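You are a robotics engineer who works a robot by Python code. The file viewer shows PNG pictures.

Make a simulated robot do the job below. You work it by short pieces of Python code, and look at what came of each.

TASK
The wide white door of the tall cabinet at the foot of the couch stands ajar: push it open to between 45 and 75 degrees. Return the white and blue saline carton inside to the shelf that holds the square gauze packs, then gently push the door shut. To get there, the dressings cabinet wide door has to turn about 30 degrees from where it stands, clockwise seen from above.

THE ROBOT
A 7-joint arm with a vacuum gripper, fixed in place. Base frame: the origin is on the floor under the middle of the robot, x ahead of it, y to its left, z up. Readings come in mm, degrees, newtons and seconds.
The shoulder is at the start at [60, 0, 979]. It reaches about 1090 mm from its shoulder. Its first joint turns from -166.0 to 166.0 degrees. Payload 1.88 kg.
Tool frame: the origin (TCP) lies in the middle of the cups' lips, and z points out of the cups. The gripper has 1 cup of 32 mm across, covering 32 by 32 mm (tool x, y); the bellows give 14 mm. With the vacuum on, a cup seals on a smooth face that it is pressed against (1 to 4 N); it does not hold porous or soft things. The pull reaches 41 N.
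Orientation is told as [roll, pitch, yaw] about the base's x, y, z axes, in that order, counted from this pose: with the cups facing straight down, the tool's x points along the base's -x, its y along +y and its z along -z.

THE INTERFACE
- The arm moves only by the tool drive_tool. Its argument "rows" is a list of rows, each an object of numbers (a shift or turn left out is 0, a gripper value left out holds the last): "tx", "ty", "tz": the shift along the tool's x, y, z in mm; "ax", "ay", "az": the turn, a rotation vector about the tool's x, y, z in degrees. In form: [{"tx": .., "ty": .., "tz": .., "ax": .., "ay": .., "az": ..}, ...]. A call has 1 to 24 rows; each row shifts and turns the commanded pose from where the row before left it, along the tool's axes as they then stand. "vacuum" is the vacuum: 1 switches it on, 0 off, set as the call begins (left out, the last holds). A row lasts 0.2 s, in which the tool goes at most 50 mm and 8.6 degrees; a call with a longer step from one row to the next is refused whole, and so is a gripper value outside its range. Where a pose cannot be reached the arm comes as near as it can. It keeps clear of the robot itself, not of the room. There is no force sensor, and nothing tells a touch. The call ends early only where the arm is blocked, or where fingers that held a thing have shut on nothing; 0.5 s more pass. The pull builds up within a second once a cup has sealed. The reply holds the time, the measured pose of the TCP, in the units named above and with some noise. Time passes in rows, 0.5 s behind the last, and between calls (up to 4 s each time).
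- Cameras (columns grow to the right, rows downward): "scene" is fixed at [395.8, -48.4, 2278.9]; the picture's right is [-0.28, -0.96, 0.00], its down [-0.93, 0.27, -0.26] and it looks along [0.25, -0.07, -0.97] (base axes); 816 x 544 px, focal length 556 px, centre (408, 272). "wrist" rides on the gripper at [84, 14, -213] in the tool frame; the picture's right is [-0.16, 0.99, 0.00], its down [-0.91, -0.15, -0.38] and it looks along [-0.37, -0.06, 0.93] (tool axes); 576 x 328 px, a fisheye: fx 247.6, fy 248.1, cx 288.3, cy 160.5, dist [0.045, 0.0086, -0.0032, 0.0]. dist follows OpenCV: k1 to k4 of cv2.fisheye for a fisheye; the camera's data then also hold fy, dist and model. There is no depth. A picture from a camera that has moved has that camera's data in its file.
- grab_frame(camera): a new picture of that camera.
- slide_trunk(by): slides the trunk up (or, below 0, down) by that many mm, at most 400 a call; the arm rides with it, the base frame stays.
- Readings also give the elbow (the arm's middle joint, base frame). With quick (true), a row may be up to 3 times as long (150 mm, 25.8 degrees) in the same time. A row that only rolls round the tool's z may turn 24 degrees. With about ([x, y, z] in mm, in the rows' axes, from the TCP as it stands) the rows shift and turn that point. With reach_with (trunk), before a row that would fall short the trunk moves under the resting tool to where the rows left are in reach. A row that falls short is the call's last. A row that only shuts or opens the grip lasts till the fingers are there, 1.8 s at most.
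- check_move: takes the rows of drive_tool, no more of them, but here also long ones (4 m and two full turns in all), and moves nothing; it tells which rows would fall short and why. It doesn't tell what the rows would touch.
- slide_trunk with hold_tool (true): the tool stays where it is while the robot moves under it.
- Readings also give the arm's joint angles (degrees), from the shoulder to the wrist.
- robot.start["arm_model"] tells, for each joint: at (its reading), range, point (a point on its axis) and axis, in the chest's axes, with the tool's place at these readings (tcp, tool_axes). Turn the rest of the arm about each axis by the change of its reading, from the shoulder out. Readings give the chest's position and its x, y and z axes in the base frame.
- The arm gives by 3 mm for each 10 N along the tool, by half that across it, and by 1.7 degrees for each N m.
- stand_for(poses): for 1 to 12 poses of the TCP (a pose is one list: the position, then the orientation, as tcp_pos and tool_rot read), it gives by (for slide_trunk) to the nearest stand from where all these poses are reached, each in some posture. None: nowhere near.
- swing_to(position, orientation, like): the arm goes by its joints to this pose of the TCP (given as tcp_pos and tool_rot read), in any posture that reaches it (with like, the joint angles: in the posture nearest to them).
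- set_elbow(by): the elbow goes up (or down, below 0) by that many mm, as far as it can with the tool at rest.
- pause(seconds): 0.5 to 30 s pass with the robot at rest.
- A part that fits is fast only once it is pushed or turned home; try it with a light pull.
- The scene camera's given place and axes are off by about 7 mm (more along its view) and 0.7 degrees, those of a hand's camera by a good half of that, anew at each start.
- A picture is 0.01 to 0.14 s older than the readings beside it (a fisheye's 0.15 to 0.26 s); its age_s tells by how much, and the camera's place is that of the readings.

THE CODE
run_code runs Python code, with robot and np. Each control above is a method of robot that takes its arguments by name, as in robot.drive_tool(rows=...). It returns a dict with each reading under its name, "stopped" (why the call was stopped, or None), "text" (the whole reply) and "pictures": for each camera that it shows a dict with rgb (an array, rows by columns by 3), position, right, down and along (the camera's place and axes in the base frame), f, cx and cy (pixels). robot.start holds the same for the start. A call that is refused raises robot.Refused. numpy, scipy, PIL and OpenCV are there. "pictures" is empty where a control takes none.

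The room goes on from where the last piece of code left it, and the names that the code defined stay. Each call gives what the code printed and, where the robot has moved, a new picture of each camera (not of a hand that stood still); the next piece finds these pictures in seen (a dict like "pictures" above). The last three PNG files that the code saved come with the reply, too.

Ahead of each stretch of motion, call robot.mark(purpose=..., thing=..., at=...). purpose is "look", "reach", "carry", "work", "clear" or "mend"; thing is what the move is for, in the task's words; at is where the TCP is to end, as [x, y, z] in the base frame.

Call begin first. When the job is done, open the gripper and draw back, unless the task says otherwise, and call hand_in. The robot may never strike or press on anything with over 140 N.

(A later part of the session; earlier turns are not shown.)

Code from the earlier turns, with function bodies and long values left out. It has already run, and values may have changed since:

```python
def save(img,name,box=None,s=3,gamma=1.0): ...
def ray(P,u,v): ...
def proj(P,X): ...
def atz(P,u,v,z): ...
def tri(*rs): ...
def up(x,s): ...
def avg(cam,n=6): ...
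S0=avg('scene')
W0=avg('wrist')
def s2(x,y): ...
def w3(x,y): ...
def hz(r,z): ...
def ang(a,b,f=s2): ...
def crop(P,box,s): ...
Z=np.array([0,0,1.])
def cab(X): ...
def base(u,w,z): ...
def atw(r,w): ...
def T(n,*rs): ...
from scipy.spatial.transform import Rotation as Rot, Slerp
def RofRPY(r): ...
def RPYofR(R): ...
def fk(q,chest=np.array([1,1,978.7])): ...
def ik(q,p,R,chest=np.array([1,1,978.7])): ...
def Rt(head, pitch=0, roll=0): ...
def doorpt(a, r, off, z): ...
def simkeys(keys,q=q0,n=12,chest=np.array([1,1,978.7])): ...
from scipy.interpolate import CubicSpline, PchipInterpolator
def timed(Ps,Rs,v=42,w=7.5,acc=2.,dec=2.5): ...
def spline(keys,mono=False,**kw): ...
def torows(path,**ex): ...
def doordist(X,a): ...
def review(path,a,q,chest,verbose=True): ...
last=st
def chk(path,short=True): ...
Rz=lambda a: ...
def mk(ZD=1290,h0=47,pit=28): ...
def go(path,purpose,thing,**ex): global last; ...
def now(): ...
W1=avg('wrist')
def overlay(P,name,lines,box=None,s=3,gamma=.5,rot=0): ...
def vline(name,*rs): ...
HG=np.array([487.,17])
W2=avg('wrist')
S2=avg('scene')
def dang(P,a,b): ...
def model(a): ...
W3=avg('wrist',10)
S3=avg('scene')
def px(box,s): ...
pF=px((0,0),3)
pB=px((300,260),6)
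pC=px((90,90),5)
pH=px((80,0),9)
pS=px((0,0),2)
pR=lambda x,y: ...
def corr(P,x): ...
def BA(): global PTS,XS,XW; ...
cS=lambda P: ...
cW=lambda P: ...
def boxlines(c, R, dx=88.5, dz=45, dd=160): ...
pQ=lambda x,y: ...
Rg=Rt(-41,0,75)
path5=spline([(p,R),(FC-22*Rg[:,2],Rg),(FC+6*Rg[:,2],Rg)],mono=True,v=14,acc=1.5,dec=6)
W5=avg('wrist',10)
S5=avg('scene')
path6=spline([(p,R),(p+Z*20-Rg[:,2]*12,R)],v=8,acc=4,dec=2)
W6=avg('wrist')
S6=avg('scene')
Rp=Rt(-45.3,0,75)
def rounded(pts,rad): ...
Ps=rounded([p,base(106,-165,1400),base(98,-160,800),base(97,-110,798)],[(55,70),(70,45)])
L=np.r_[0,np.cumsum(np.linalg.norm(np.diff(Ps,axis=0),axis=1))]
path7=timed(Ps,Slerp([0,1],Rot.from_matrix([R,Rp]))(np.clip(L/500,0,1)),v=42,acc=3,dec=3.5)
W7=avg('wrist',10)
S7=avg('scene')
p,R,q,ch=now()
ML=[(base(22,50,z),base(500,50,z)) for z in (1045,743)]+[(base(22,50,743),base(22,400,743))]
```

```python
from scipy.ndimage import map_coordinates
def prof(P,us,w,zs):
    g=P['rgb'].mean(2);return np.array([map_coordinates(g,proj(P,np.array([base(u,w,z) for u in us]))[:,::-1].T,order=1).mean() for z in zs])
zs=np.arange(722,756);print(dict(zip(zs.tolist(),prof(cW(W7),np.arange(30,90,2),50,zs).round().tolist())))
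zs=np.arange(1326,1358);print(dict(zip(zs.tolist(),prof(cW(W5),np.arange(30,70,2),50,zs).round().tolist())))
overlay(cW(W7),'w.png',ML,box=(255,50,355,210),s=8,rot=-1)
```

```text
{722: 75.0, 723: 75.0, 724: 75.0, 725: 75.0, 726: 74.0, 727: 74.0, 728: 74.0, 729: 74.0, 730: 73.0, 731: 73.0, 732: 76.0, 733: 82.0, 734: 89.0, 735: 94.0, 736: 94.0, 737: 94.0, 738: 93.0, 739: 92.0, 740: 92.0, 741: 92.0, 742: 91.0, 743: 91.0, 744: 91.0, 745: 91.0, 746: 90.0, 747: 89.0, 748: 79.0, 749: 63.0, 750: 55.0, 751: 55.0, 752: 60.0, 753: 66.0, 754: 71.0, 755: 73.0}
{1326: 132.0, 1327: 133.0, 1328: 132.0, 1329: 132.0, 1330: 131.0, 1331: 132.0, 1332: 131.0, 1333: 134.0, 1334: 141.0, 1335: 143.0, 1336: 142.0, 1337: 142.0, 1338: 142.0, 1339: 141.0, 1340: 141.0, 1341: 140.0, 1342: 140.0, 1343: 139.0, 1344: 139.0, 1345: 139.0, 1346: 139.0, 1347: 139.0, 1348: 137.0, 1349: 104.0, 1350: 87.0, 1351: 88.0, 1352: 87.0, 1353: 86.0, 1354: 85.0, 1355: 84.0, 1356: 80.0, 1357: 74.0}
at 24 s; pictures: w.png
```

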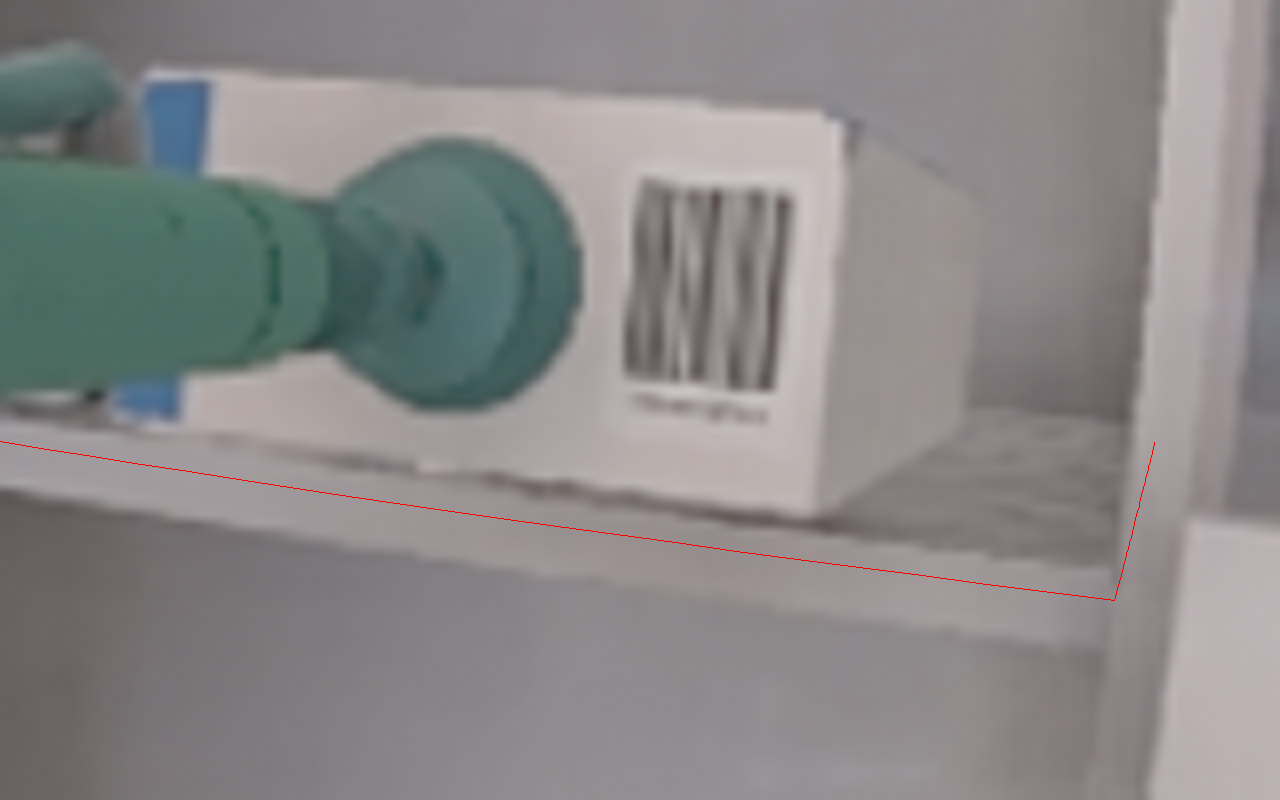

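```python
p,R=path7[-1]
Ps=rounded([p,base(96,82,792),base(96,82,772.3)],[(30,12)])
path8=timed(Ps,Rot.from_matrix([Rp]*len(Ps)),v=26,acc=3,dec=8)
print([cab(x[0]).round().tolist() for x in path8]);t=chk(path8);print(t)
if t.startswith('every'):
    go(path8,'carry','saline carton')
    W8=avg('wrist',10);S8=avg('scene');r8=last
    zs=np.arange(728,756);print(dict(zip(zs.tolist(),prof(cW(W8),np.arange(30,70,2),50,zs).round().tolist())))
    save(np.hstack([w['rgb'][40:220,250:370] for w in (W5,W8)]),'w.png',s=6,gamma=.5)
```

```text
[[97.0, -110.0, 798.0], [97.0, -106.0, 798.0], [97.0, -94.0, 797.0], [97.0, -74.0, 797.0], [97.0, -50.0, 796.0], [97.0, -25.0, 795.0], [96.0, -1.0, 795.0], [96.0, 21.0, 794.0], [96.0, 41.0, 793.0], [96.0, 58.0, 793.0], [96.0, 71.0, 790.0], [96.0, 80.0, 785.0], [96.0, 82.0, 778.0], [96.0, 82.0, 774.0], [96.0, 82.0, 772.0]]
every row is in reach
t: 27.6
tcp_pos: [708.0, -224.4, 773.3]
tool_rot: [-90.6, 15.2, 44.6]
joint angles: [1.1, 30.2, 53.6, 82.2, -164.4, 96.4, 35.9]
elbow: [361.7, -5.9, 1131.4]
joints allow a turn about the tool's z of: [130.0, -200.0]
trunk travel left (down, up): [-422.0, 168.0]
chest position: [0.1, 1.8, 976.8]
chest axes: [[1.0, 0.0, 0.0005], [0.0, 1.0, -0.0014], [-0.0005, 0.0014, 1.0]]
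aim [ 706.  -226.6  772.3] [-90.   15.   44.7] cab [ 99.   81.8 773.3]
{728: 80.0, 729: 80.0, 730: 80.0, 731: 79.0, 732: 79.0, 733: 78.0, 734: 82.0, 735: 88.0, 736: 89.0, 737: 88.0, 738: 88.0, 739: 88.0, 740: 88.0, 741: 88.0, 742: 88.0, 743: 88.0, 744: 87.0, 745: 87.0, 746: 87.0, 747: 86.0, 748: 87.0, 749: 82.0, 750: 62.0, 751: 55.0, 752: 54.0, 753: 53.0, 754: 51.0, 755: 47.0}
at 28 s; pictures: scene, wrist, w.png
```

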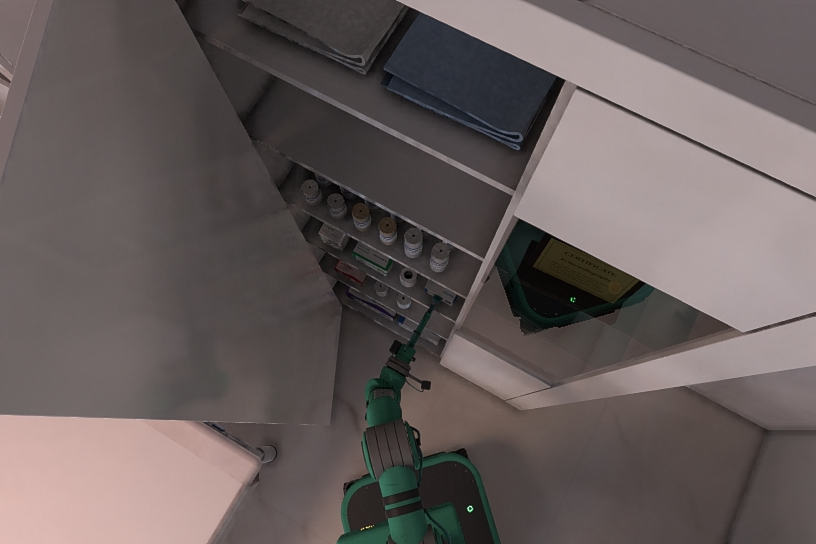

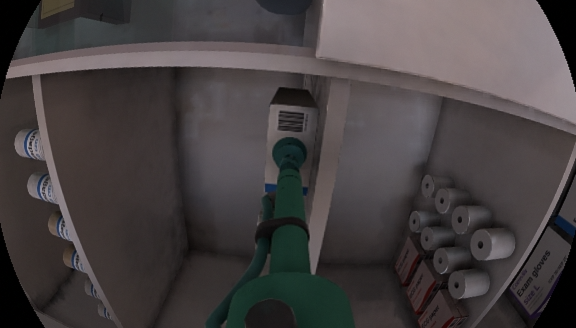

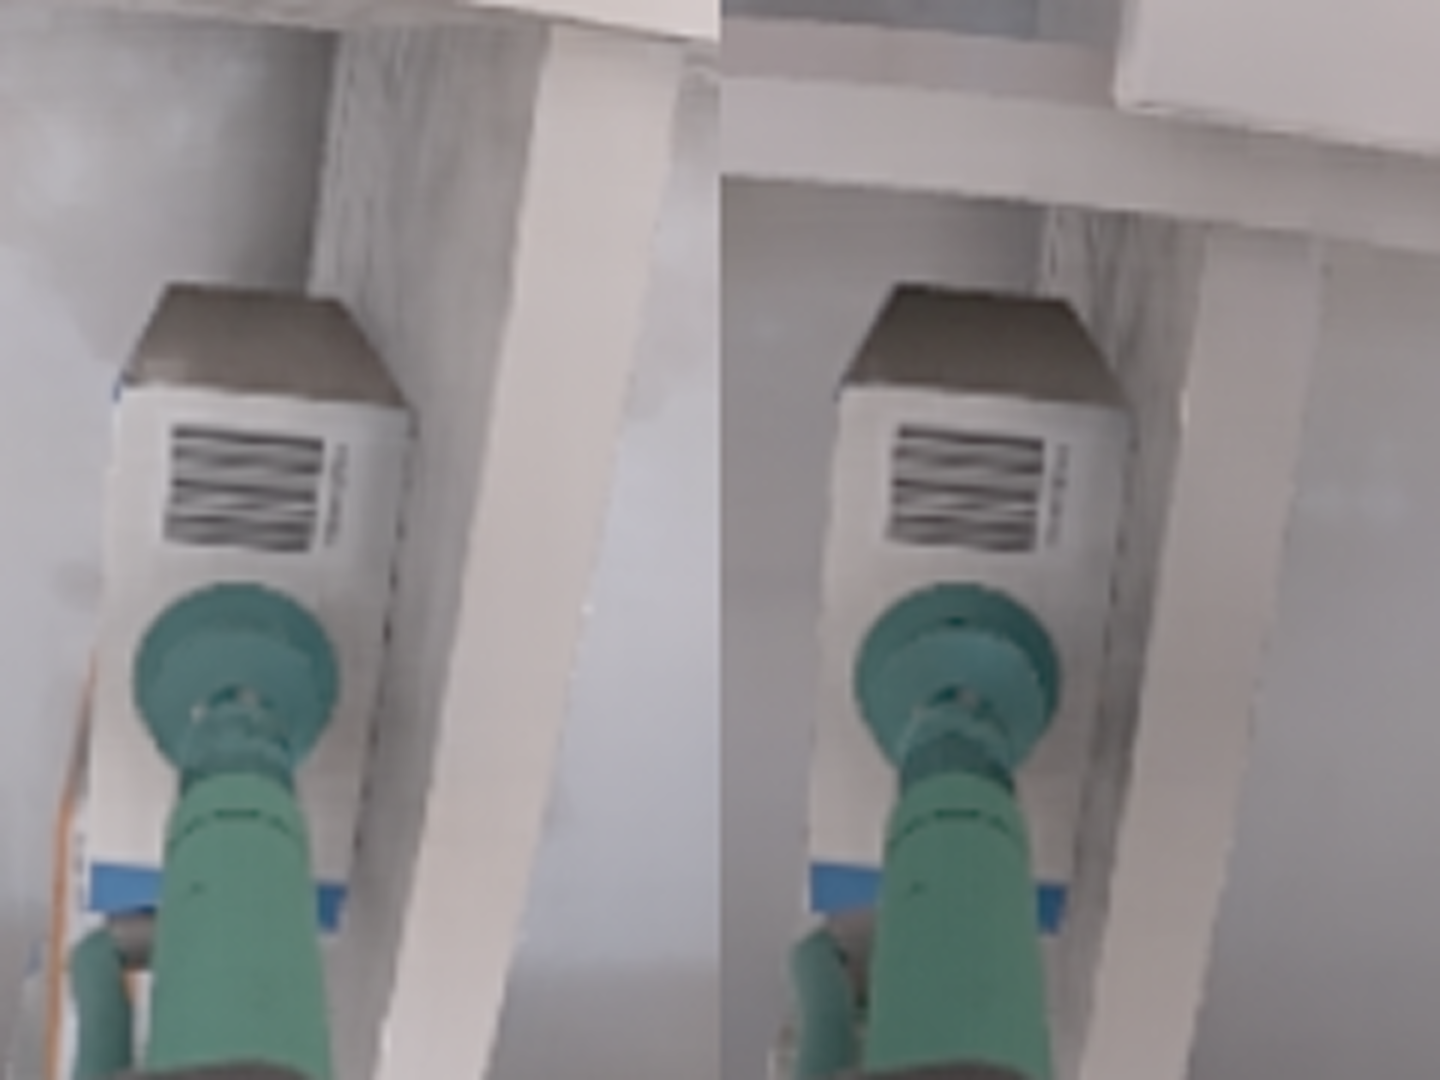

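```python
p,R=path8[-1]
path9=[(p,R)]*4+spline([(p,R),(base(100,-30,785),R)],v=32,acc=3,dec=2)
go(path9,'clear','saline carton',vacuum=0)
W9=avg('wrist',10);S9=avg('scene');r9=last
BL=boxlines(np.array(r8['tcp_pos'])-Z*1.5,Rt(-45.3),dd=156)
overlay(cW(W9),'w.png',BL,box=(230,20,400,230),s=6,rot=-1)
save(np.hstack([w['rgb'][200:340,300:480] for w in (S3,S9)]),'s.png',s=5,gamma=.5)
save(np.hstack([w['rgb'][25:95,285:355] for w in (W7,W8,W9)]),'w2.png',s=8,gamma=.6)
```

```text
t: 31.4
tcp_pos: [630.4, -138.9, 784.5]
tool_rot: [-89.7, 15.0, 44.9]
joint angles: [-12.2, 21.5, 57.7, 93.6, -155.1, 104.0, 36.6]
elbow: [328.2, 56.6, 1159.2]
joints allow a turn about the tool's z of: [140.0, -210.0]
trunk travel left (down, up): [-422.0, 168.0]
chest position: [0.1, -0.8, 977.0]
chest axes: [[1.0, 0.0, -0.0005], [0.0, 1.0, -0.0005], [0.0005, 0.0005, 1.0]]
aim [ 630.6 -143.7  785. ] [-90.   15.   44.7] cab [103.2 -33.6 784.5]
at 31 s; pictures: scene, wrist, w.png, s.png, w2.png
```

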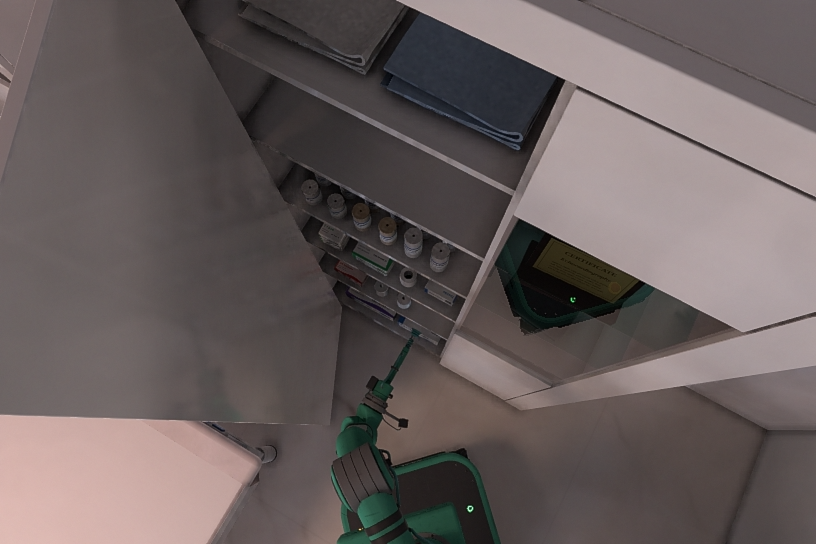

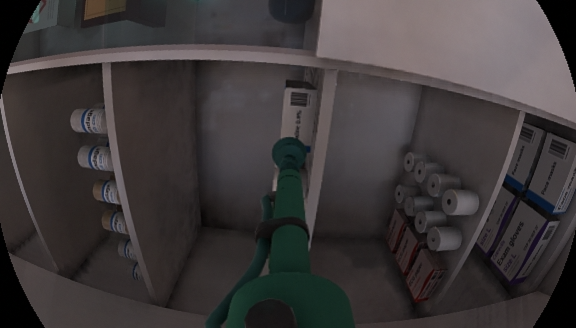

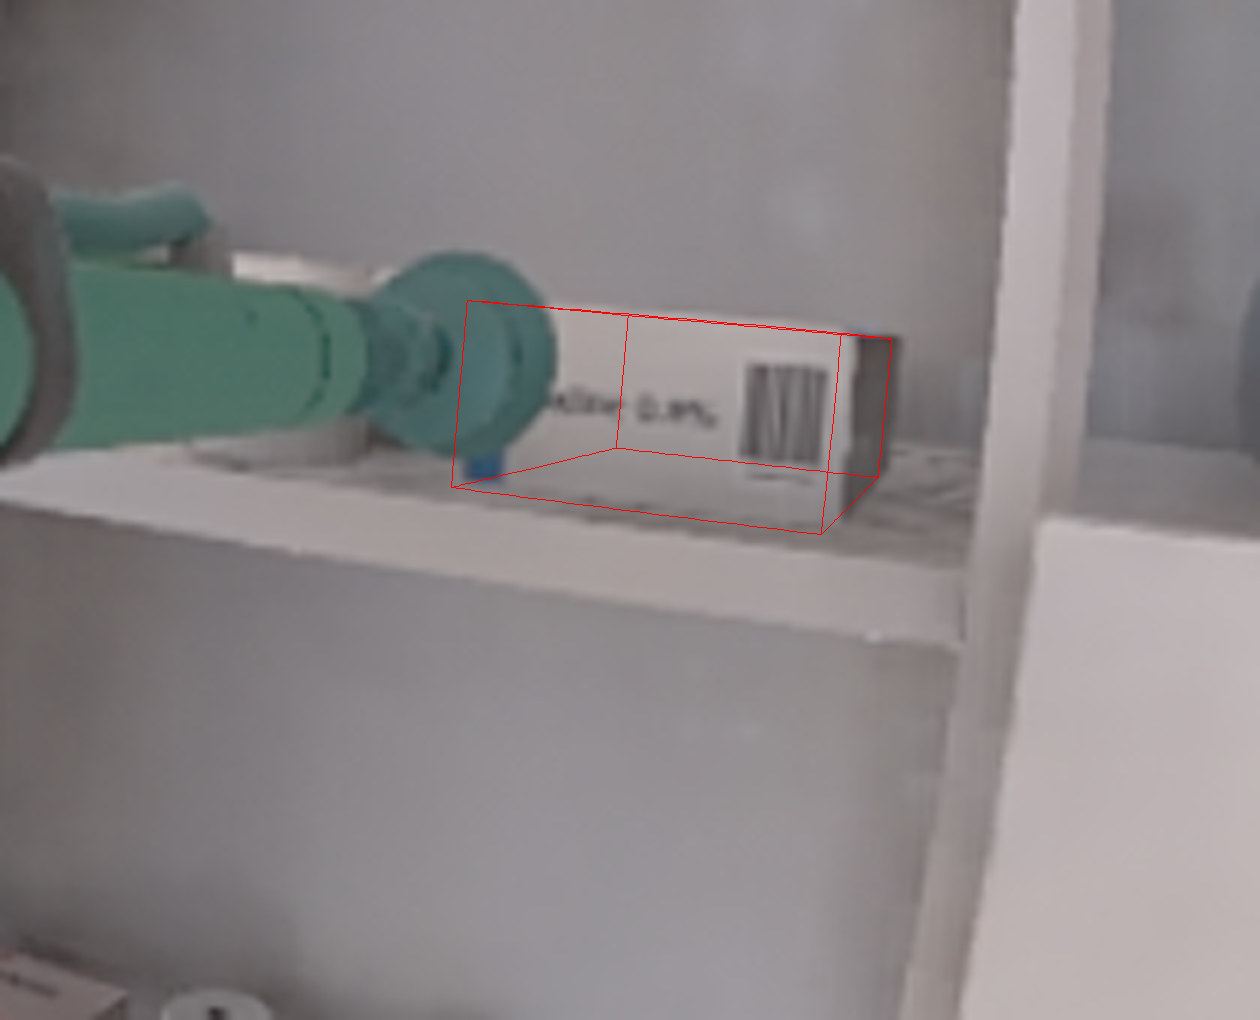

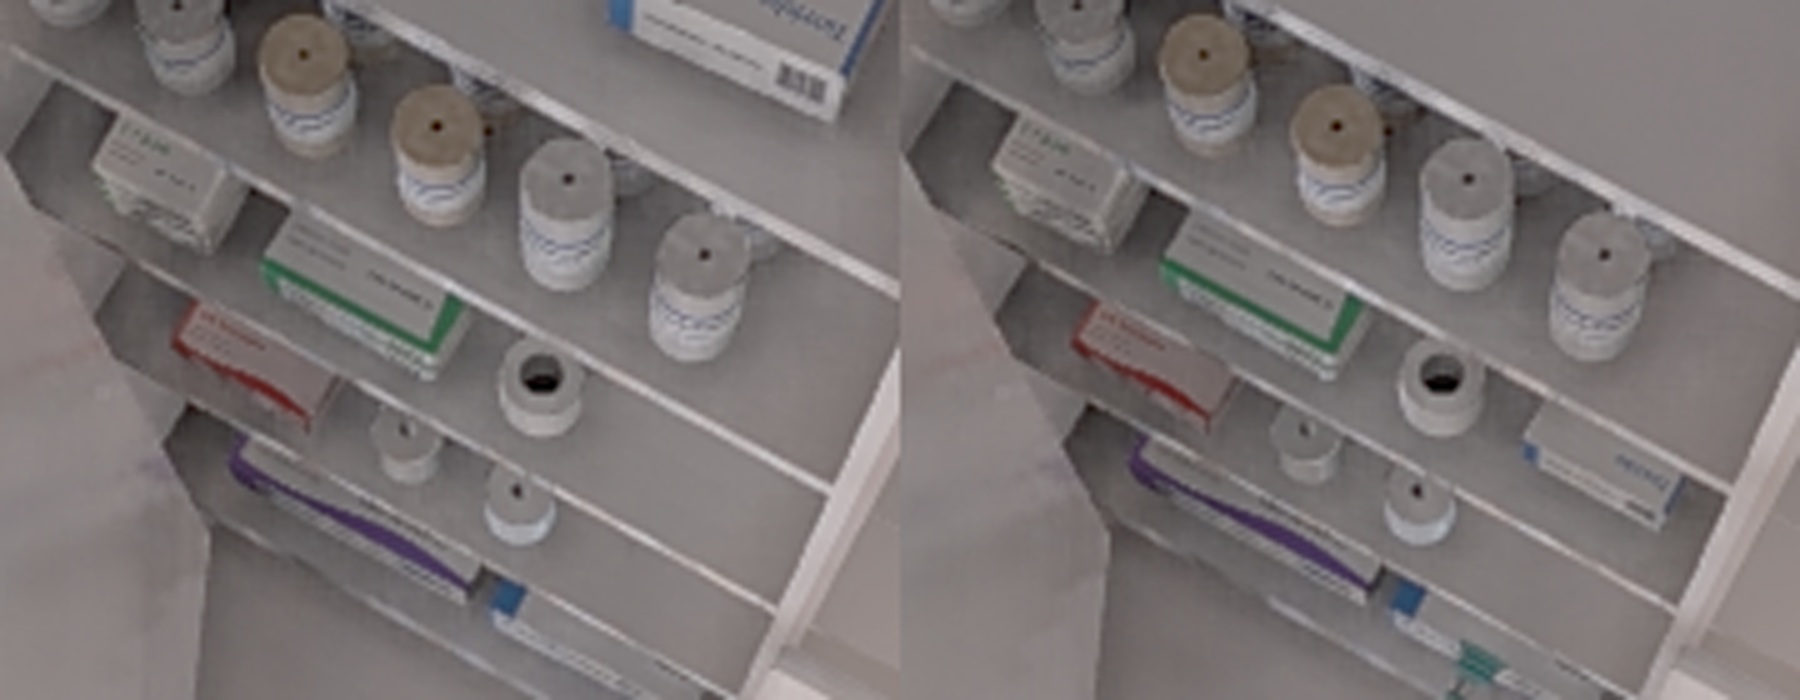

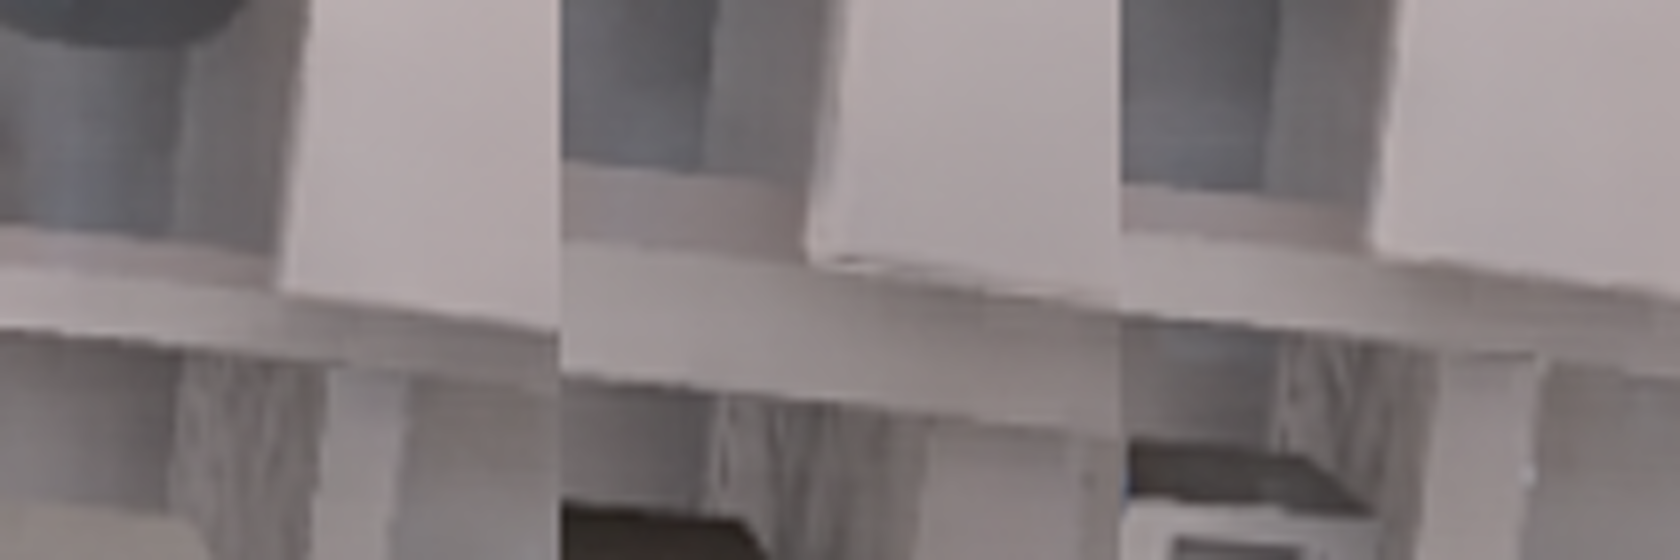

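```python
p9=px((285,25),8)
T('right door corner',ray(cW(W7),*p9(282,292)),ray(cW(W9),*p9(1372-1120,256)),ray(cW(W8),*p9(828-560,258)),ray(cS(S0),*pB(930,443)))
vline('divider',ray(cW(W7),*p9(100,338)),ray(cW(W1),*pF(186,450)),ray(cW(W0),*pC(100,1185)),ray(cW(W9),*p9(100,318)))
eo=[vline('outer30',ray(cW(W1),*pF(1048,400)),ray(cW(W0),*pC(340,1130)),ray(cS(S0),*pB(243,305))),vline('outer49',ray(cW(W2),370,150),ray(cS(S2),110,396))]
vline('inner30',ray(cW(W1),*pF(1013,400)),ray(cW(W0),*pC(300,1130)),ray(cS(S0),*pB(360,245)))
vline('outer64',ray(cW(W3),*pR(668,500)),ray(cS(S3),100,418));vline('inner64',ray(cW(W3),*pR(707,500)),ray(cS(S3),100,417))
print('angles',dang(cS(S0),pS(720,603),pS(372,0)),dang(cS(S2),(110,396),(88,0)),dang(cS(S9),(0,182),(46,0)),'front',dang(cS(S0),pS(1028,383),pS(415,72)),dang(cS(S0),pS(1488,664),pS(1029,428)))
print([cab(doorpt(a,478,0,0)) for a in (30,49.5,64)])
```

```text
right door corner [ 596.7 -239.5  764.2] cab [  8.9  14.9 764.2] [1.9, 1.3, 0.8, 3.2]
divider [ 621.5 -246.7] [21.6 37.3] [-0.6 -0.1 -0.9  1.6]
outer30 [478.5 -25.5] [  73.7 -220.8] [-0.1 -0.1  0.2]
outer49 [464.5 132.8] [ 174.2 -343.9] [0. 0.]
inner30 [481.9 -39.4] [  66.5 -208.5] [-0.5 -0.5  0.6]
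outer64 [487.5 257.7] [ 277.9 -417.2] [-0.  0.]
inner64 [484.9 245.8] [ 267.7 -410.5] [-0. -0.]
angles 29.3577251801236 48.550601978355196 61.97188685064005 front -0.8583156450041614 -0.8035575447141667
[array([  73., -222.,    0.]), array([ 176.6, -346.5,    0. ]), array([ 277.5, -412.6,    0. ])]
at 31 s; pictures: none, as the robot has not moved
```

```python
p,R,q,ch=now()
ZC=960
def mkc(h0,pit,rl=75):
    pa=spline([(p,R),(base(165,-290,870),Rt(-36,10,rl)),(base(243,-448,930),Rt(-38,pit,rl)),(base(305,-458,950),Rt(-47,pit,rl)),(doorpt(64,425,-34,ZC),Rt(h0,pit,rl))],v=44,acc=2,dec=6)
    aa=np.linspace(66.6,2,300)
    hd=PchipInterpolator([0,25,45,66.6],[-46,-59,-63,h0])(aa);pi=np.interp(aa,[0,66.6],[0,pit])
    Rs=[Rt(h,x,rl) for h,x in zip(hd,pi)]
    Ps=[]
    for a,RR in zip(aa,Rs):
        n=doorpt(a,0,1,0)-doorpt(a,0,0,0);c=n@RR[:,2]
        Ps.append(doorpt(a,426,-16*np.sqrt(1-c*c),ZC))
    pb=timed(np.array(Ps),Rot.from_matrix(Rs),v=11.5,w=3,acc=3,dec=4);pb[0]=pa[-1]
    return pa,pb
pa,pb=mkc(-58,18)
qa=review(pa,64,q,ch);print(len(pa),len(pb));print(chk(pa));print(chk(pa+pb[6::7]+[pb[-1]],False))
review(pb[::3],[min(64,np.degrees(np.arctan2(*(HG-cab(x[0])[:2])[::-1]))-1.5) for x in pb[::3]],qa,ch)
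```

```text
[ 630. -139.  784.] [ -13.   22.   58.   94. -154.  104.   36.] e0.000 door wrist 78 cab body 169
[ 626. -130.  788.] [ -14.   21.   57.   95. -153.  103.   36.] e0.001 door wrist 74 cab body 178
[ 611. -104.  798.] [ -18.   17.   57.   98. -150.  103.   37.] e0.000 door wrist 64 cab body 207
[592. -70. 811.] [ -24.   14.   57.  102. -144.  101.   37.] e0.000 door wrist 57 cab body 244
[572. -36. 824.] [ -30.   10.   55.  106. -138.  100.   36.] e0.000 door wrist 60 cab body 282
[552.  -2. 836.] [ -37.    7.   54.  109. -132.   99.   35.] e0.000 door wrist 72 cab body 320
[531.  32. 849.] [ -44.    4.   52.  111. -126.   98.   33.] e0.000 door body 85 cab body 357
[510.  66. 862.] [ -50.    2.   50.  113. -120.   97.   30.] e0.000 door body 84 cab body 395
[488.  99. 874.] [ -56.   -0.   48.  114. -114.   97.   27.] e0.000 door stem3 82 cab body 432
[467. 132. 886.] [ -62.   -2.   45.  114. -109.   97.   23.] e0.000 door stem2 80 cab body 469
[449. 167. 899.] [ -67.   -2.   42.  112. -104.   98.   18.] e0.000 door cup 60 cab body 505
[437. 205. 913.] [ -70.    0.   39.  108. -100.  100.   13.] e0.000 door cup 38 cab body 538
[438. 244. 926.] [-71.   5.  36. 101. -98. 104.   6.] e0.000 door cup 28 cab body 566
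[452. 281. 939.] [-70.  13.  31.  92. -98. 110.  -1.] e0.000 door cup 29 cab body 584
[478. 306. 950.] [ -67.   22.   26.   83. -100.  117.   -8.] e0.001 door cup 37 cab body 584
[507. 301. 956.] [ -63.   27.   23.   77. -102.  121.  -13.] e0.000 door cup 36 cab body 560
[528. 288. 958.] [ -60.   29.   22.   75. -102.  122.  -14.] e0.000 door cup 31 cab body 535
[541. 277. 959.] [ -58.   30.   22.   74. -103.  122.  -15.] e0.000 door cup 25 cab body 517
[549. 270. 960.] [ -57.   30.   21.   74. -103.  122.  -16.] e0.000 door cup 22 cab body 506
[552. 268. 960.] [ -57.   31.   21.   73. -103.  122.  -16.] e0.000 door cup 21 cab body 502
20 48
every row is in reach
Traceback (most recent call last):
  File "code32", line 16, in <module>
    qa=review(pa,64,q,ch);print(len(pa),len(pb));print(chk(pa));print(chk(pa+pb[6::7]+[pb[-1]],False))
                                                                      ~~~^^^^^^^^^^^^^^^^^^^^^^^^^^^^
  File "code9", line 3, in chk
    t=robot.check_move(rows=torows(path))['text'];return t[:230] if short else t
      ~~~~~~~~~~~~~~~~^^^^^^^^^^^^^^^^^^^
Refused: the rows must be a list of 1 to 24 entries
at 31 s; pictures: scene, wrist
```

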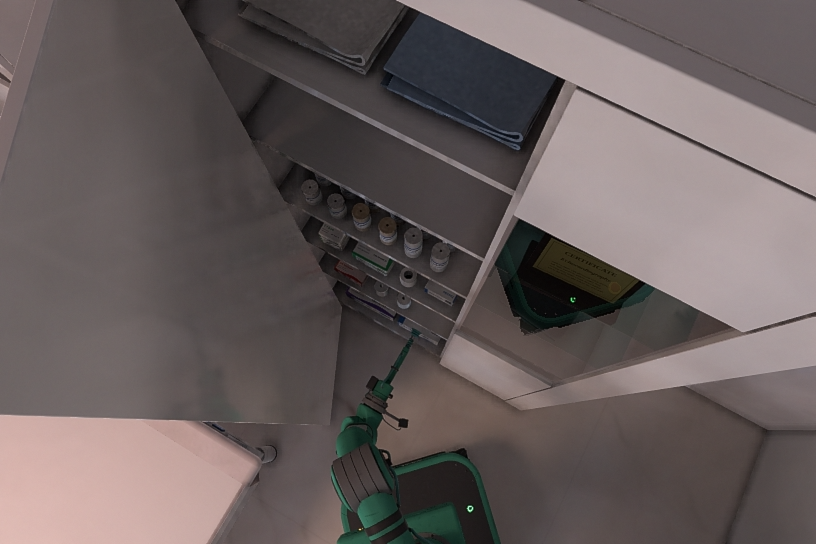

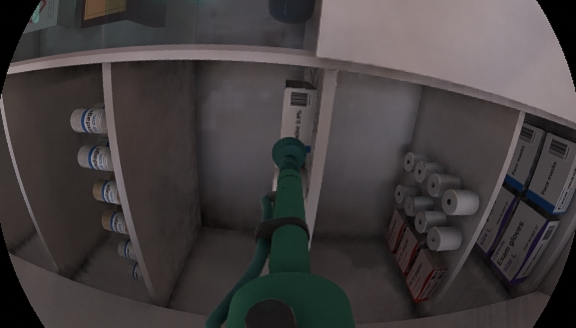

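```python
t=chk(pa[::2]+[pa[-1]]+pb[4::4]+[pb[-1]],False);print(t)
review(pb[::4],[min(64,np.degrees(np.arctan2(*(HG-cab(x[0])[:2])[::-1]))-1.5) for x in pb[::4]],qa,ch)
if t.startswith('every'): go(pa,'reach','wide white door')
```

```text
every row is in reach
[552. 268. 960.] [ -57.   31.   21.   73. -103.  122.  -16.] e0.000 door cup 21 cab body 502
[541. 241. 960.] [ -56.   27.   23.   77. -103.  122.  -14.] e0.000 door cup -2 cab body 490
[527. 197. 960.] [ -55.   22.   26.   83. -103.  121.  -10.] e0.000 door cup -1 cab body 468
[519. 153. 960.] [ -52.   18.   28.   89. -103.  120.   -6.] e0.000 door cup -1 cab body 443
[515. 108. 960.] [ -50.   13.   31.   95. -104.  117.   -2.] e0.000 door cup -1 cab body 414
[515.  62. 960.] [ -46.    9.   33.  100. -106.  113.    2.] e0.000 door cup 0 cab body 382
[521.  17. 960.] [ -42.    5.   36.  105. -109.  109.    6.] e0.000 door cup 0 cab body 348
[532. -27. 960.] [ -37.    2.   37.  109. -114.  105.   10.] e0.000 door cup 0 cab body 311
[547. -70. 960.] [ -30.   -0.   39.  112. -120.  101.   14.] e0.000 door cup 0 cab body 272
[ 566. -111.  960.] [ -23.   -1.   41.  113. -128.   97.   18.] e0.000 door cup 0 cab body 231
[ 590. -149.  960.] [ -15.   -2.   42.  114. -137.   93.   23.] e0.000 door cup 0 cab body 188
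[ 617. -184.  960.] [  -7.   -1.   44.  112. -148.   90.   27.] e0.001 door cup 0 cab body 146
t: 35.7
tcp_pos: [549.4, 265.7, 960.6]
tool_rot: [-71.9, 14.1, 36.9]
joint angles: [-56.9, 29.1, 22.4, 74.2, -103.2, 121.8, -15.2]
elbow: [213.5, 230.1, 1245.1]
joints allow a turn about the tool's z of: [220.0, -160.0]
trunk travel left (down, up): [-422.0, 168.0]
chest position: [-0.7, 1.2, 977.2]
chest axes: [[1.0, 0.0, -0.0003], [0.0, 1.0, -0.0013], [0.0003, 0.0013, 1.0]]
aim [551.8 268.2 960. ] [-71.4  14.2  36.7] cab [ 327.8 -379.7  960.6]
at 36 s; pictures: scene, wrist
```

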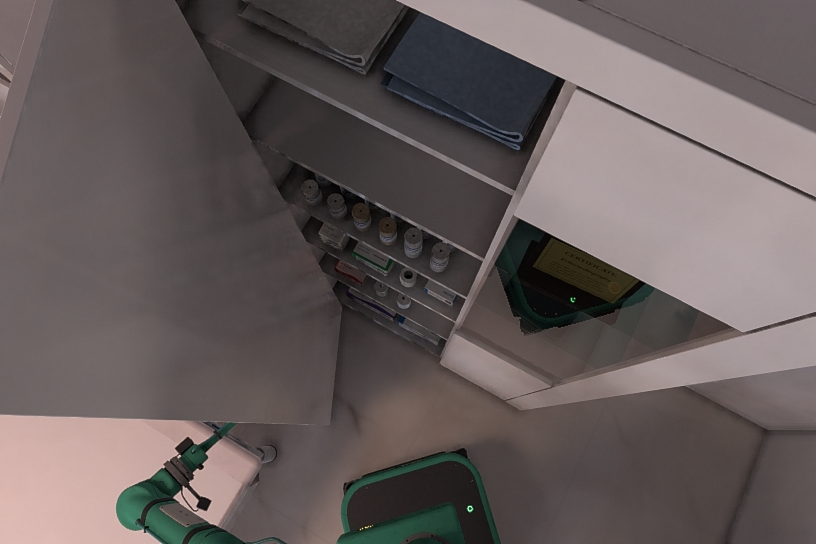

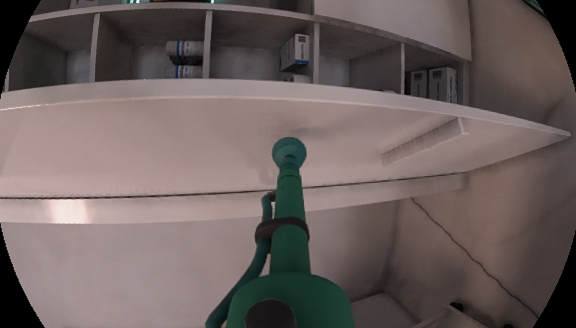

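```python
def arc(a0,a1,**kw):
    aa=np.linspace(a0,a1,200)
    hd=PchipInterpolator([0,25,45,66.6],[-46,-59,-63,-58])(aa);pi=np.interp(aa,[0,66.6],[0,18])
    Rs=[Rt(h,x,75) for h,x in zip(hd,pi)];Ps=[]
    for a,RR in zip(aa,Rs):
        n=doorpt(a,0,1,0)-doorpt(a,0,0,0);c=n@RR[:,2];Ps.append(doorpt(a,426,-16*np.sqrt(max(0,1-c*c)),ZC))
    return timed(np.array(Ps),Rot.from_matrix(Rs),**kw)
p,R,q,ch=now()
pc1=arc(66.2,34,v=11.4,w=3,acc=3,dec=2);pc1[0]=(p,R);print(len(pc1))
go(pc1,'work','wide white door')
```

```text
26
Traceback (most recent call last):
  File "code34", line 11, in <module>
    go(pc1,'work','wide white door')
    ~~^^^^^^^^^^^^^^^^^^^^^^^^^^^^^^
  File "code11", line 5, in go
    last=robot.drive_tool(rows=torows(path),**ex)
Refused: the rows must be a list of 1 to 24 entries
at 36 s; pictures: none, as the robot has not moved
```

```python
pc1=arc(66.2,35,v=11.4,w=3,acc=3,dec=2);pc1[0]=(p,R);print(len(pc1))
go(pc1,'work','wide white door')
```

```text
25
t: 40.8
tcp_pos: [518.0, 30.9, 959.0]
tool_rot: [-80.0, 15.0, 30.8]
joint angles: [-43.1, 5.5, 35.1, 103.9, -107.8, 110.2, 5.1]
elbow: [189.8, 121.1, 1301.6]
joints allow a turn about the tool's z of: [190.0, -180.0]
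trunk travel left (down, up): [-422.0, 168.0]
chest position: [-0.8, 0.9, 977.1]
chest axes: [[1.0, 0.0, -0.0002], [0.0, 1.0, -0.0009], [0.0002, 0.0009, 1.0]]
aim [519.1  29.8 960. ] [-80.2  14.8  30.8] cab [ 141.3 -233.6  959. ]
at 41 s; pictures: scene, wrist
```

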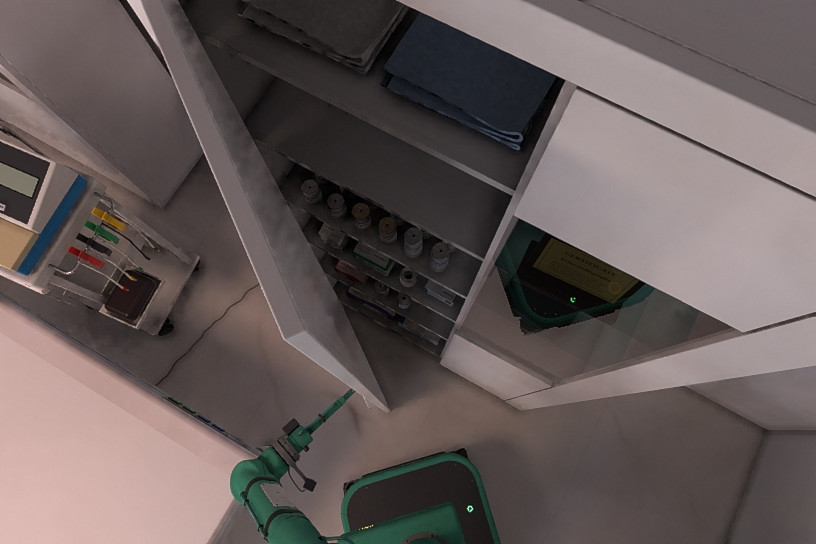

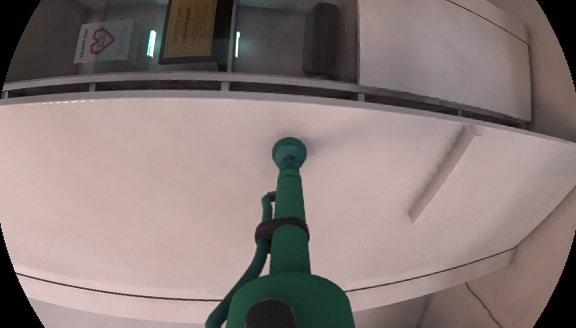

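```python
pc2=arc(35,2.5,v=12,w=3,acc=2,dec=3);pc2[0]=pc1[-1];print(len(pc2))
go(pc2,'work','wide white door')
WA=avg('wrist');SA=avg('scene');rA=last
save(SA['rgb'],'s.png',box=(420,30,640,250),s=5,gamma=.8)
save(np.hstack([w['rgb'][30:200,230:380] for w in (W9,WA)]),'w.png',s=6,gamma=.7)
```

```text
25
t: 45.9
tcp_pos: [623.2, -191.5, 956.5]
tool_rot: [-88.9, 15.1, 42.2]
joint angles: [-5.7, -0.8, 44.2, 111.6, -149.2, 88.7, 28.1]
elbow: [223.9, 16.8, 1293.1]
joints allow a turn about the tool's z of: [150.0, -200.0]
trunk travel left (down, up): [-422.0, 168.0]
chest position: [0.8, 0.5, 979.1]
chest axes: [[1.0, 0.0, -0.0003], [0.0, 1.0, -0.0004], [0.0003, 0.0004, 1.0]]
aim [ 622.7 -190.8  960. ] [-89.3  15.   42.5] cab [ 61.3  -1.  956.5]
at 46 s; pictures: scene, wrist, s.png, w.png
```

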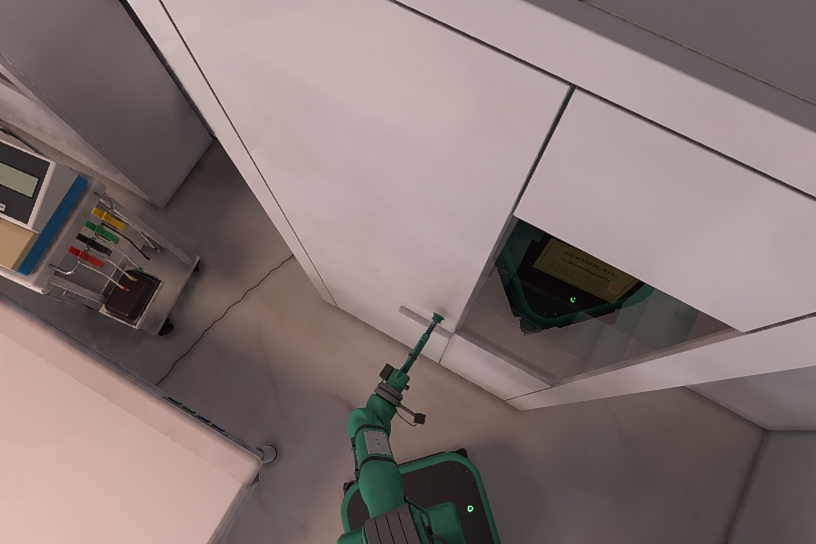

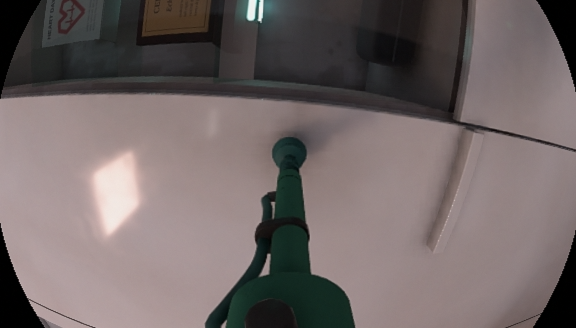

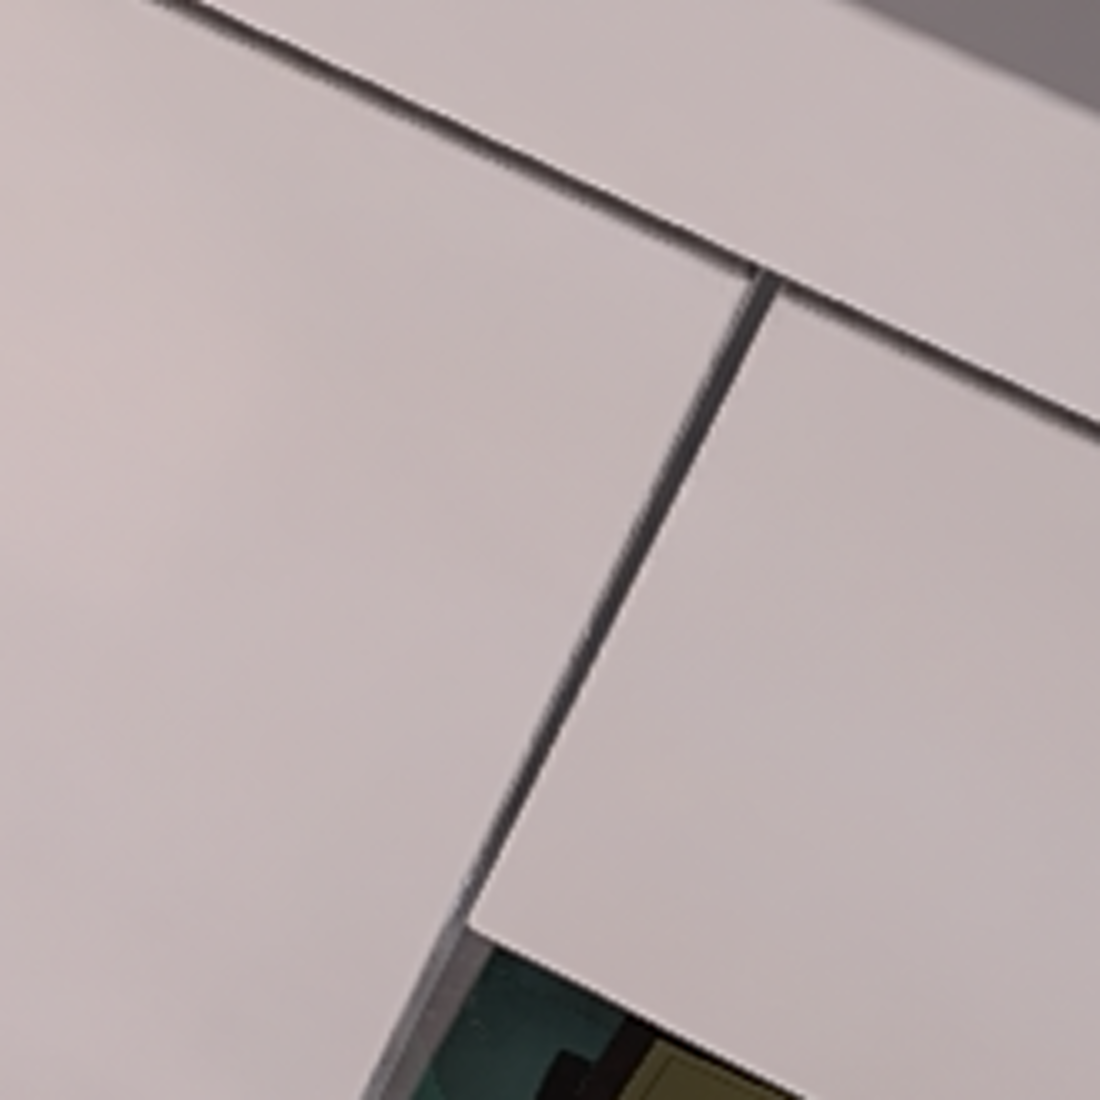

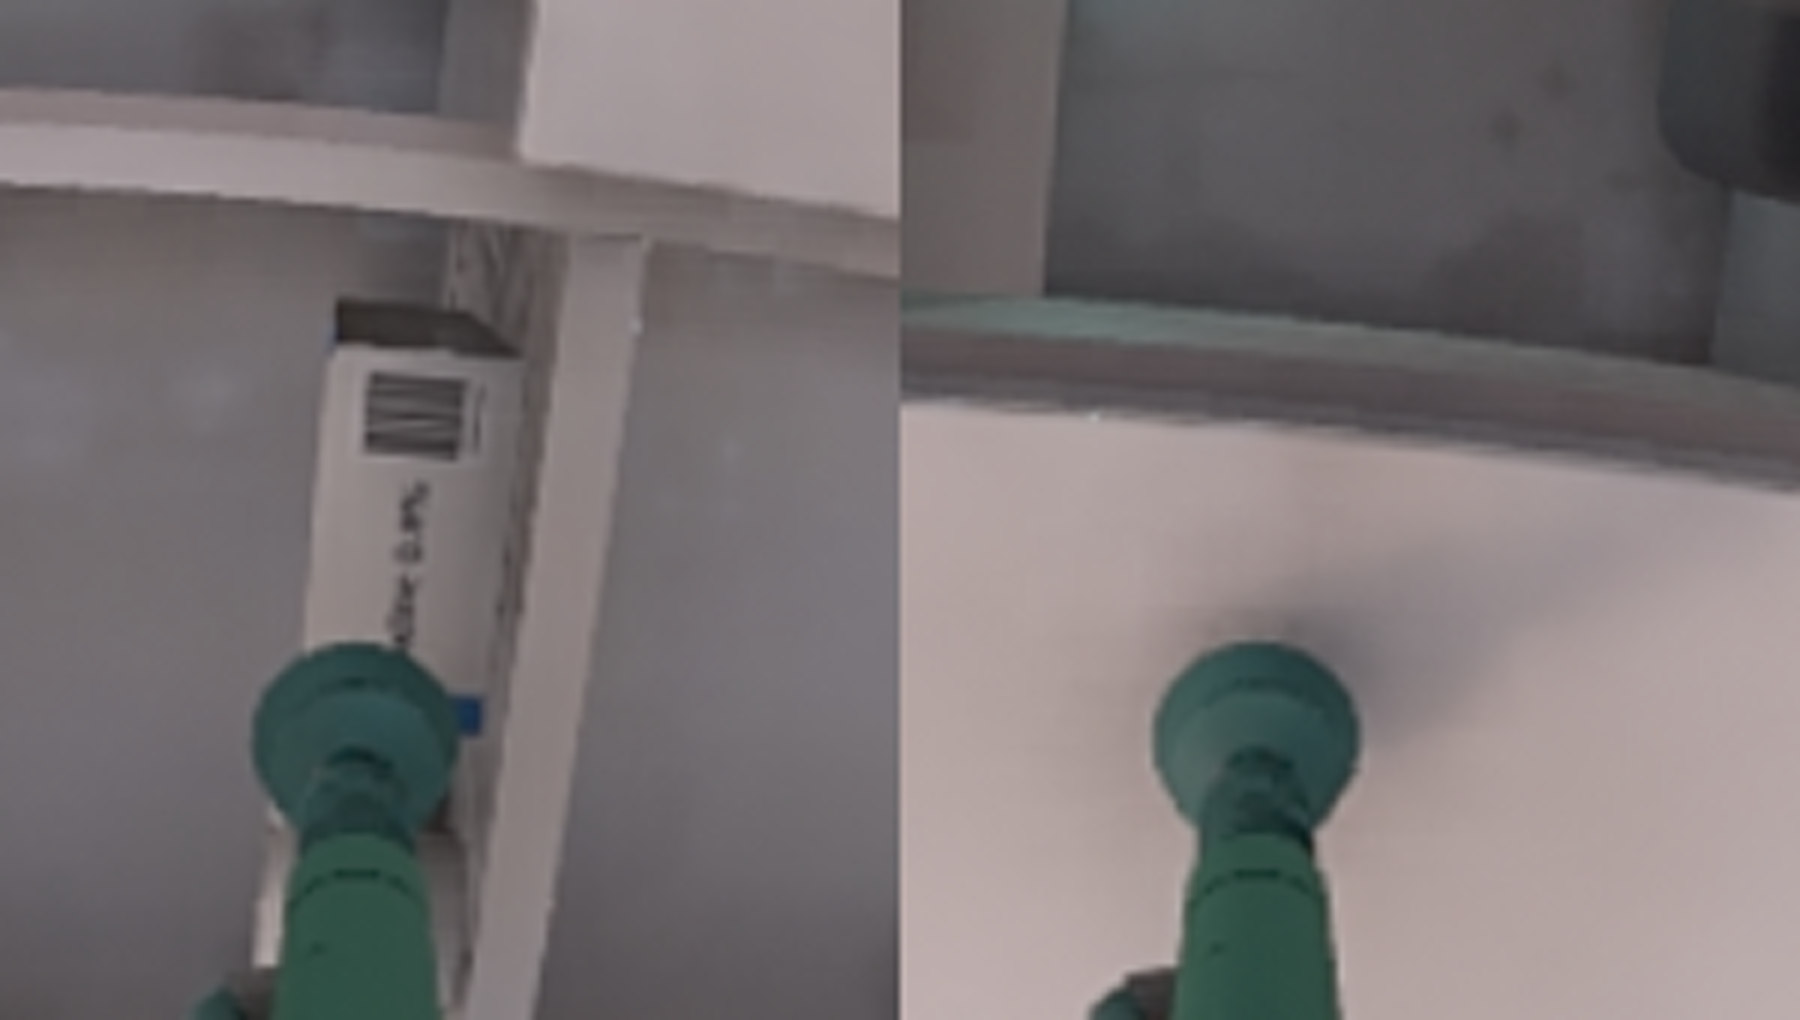

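```python
Q=cS(SA);pT=px((420,30),5)
z=atw(ray(Q,*pT(783,294)),16)[2];print(z)
for x in [(130,0),(745,283),(783,294),(1098,446)]: print(cab(hz(ray(Q,*pT(*x)),z)))
save(SA['rgb'],'s.png',box=(380,285,500,400),s=9,gamma=.7)
save(SA['rgb'],'s2.png',box=(545,60,605,115),s=16,gamma=.9)
```

```text
1916.1845364598807
[ 121.9   11.9 1916.2]
[  16.3   14.8 1916.2]
[  10.4   16.  1916.2]
[ -41.6   16.3 1916.2]
at 46 s; pictures: s.png, s2.png
```

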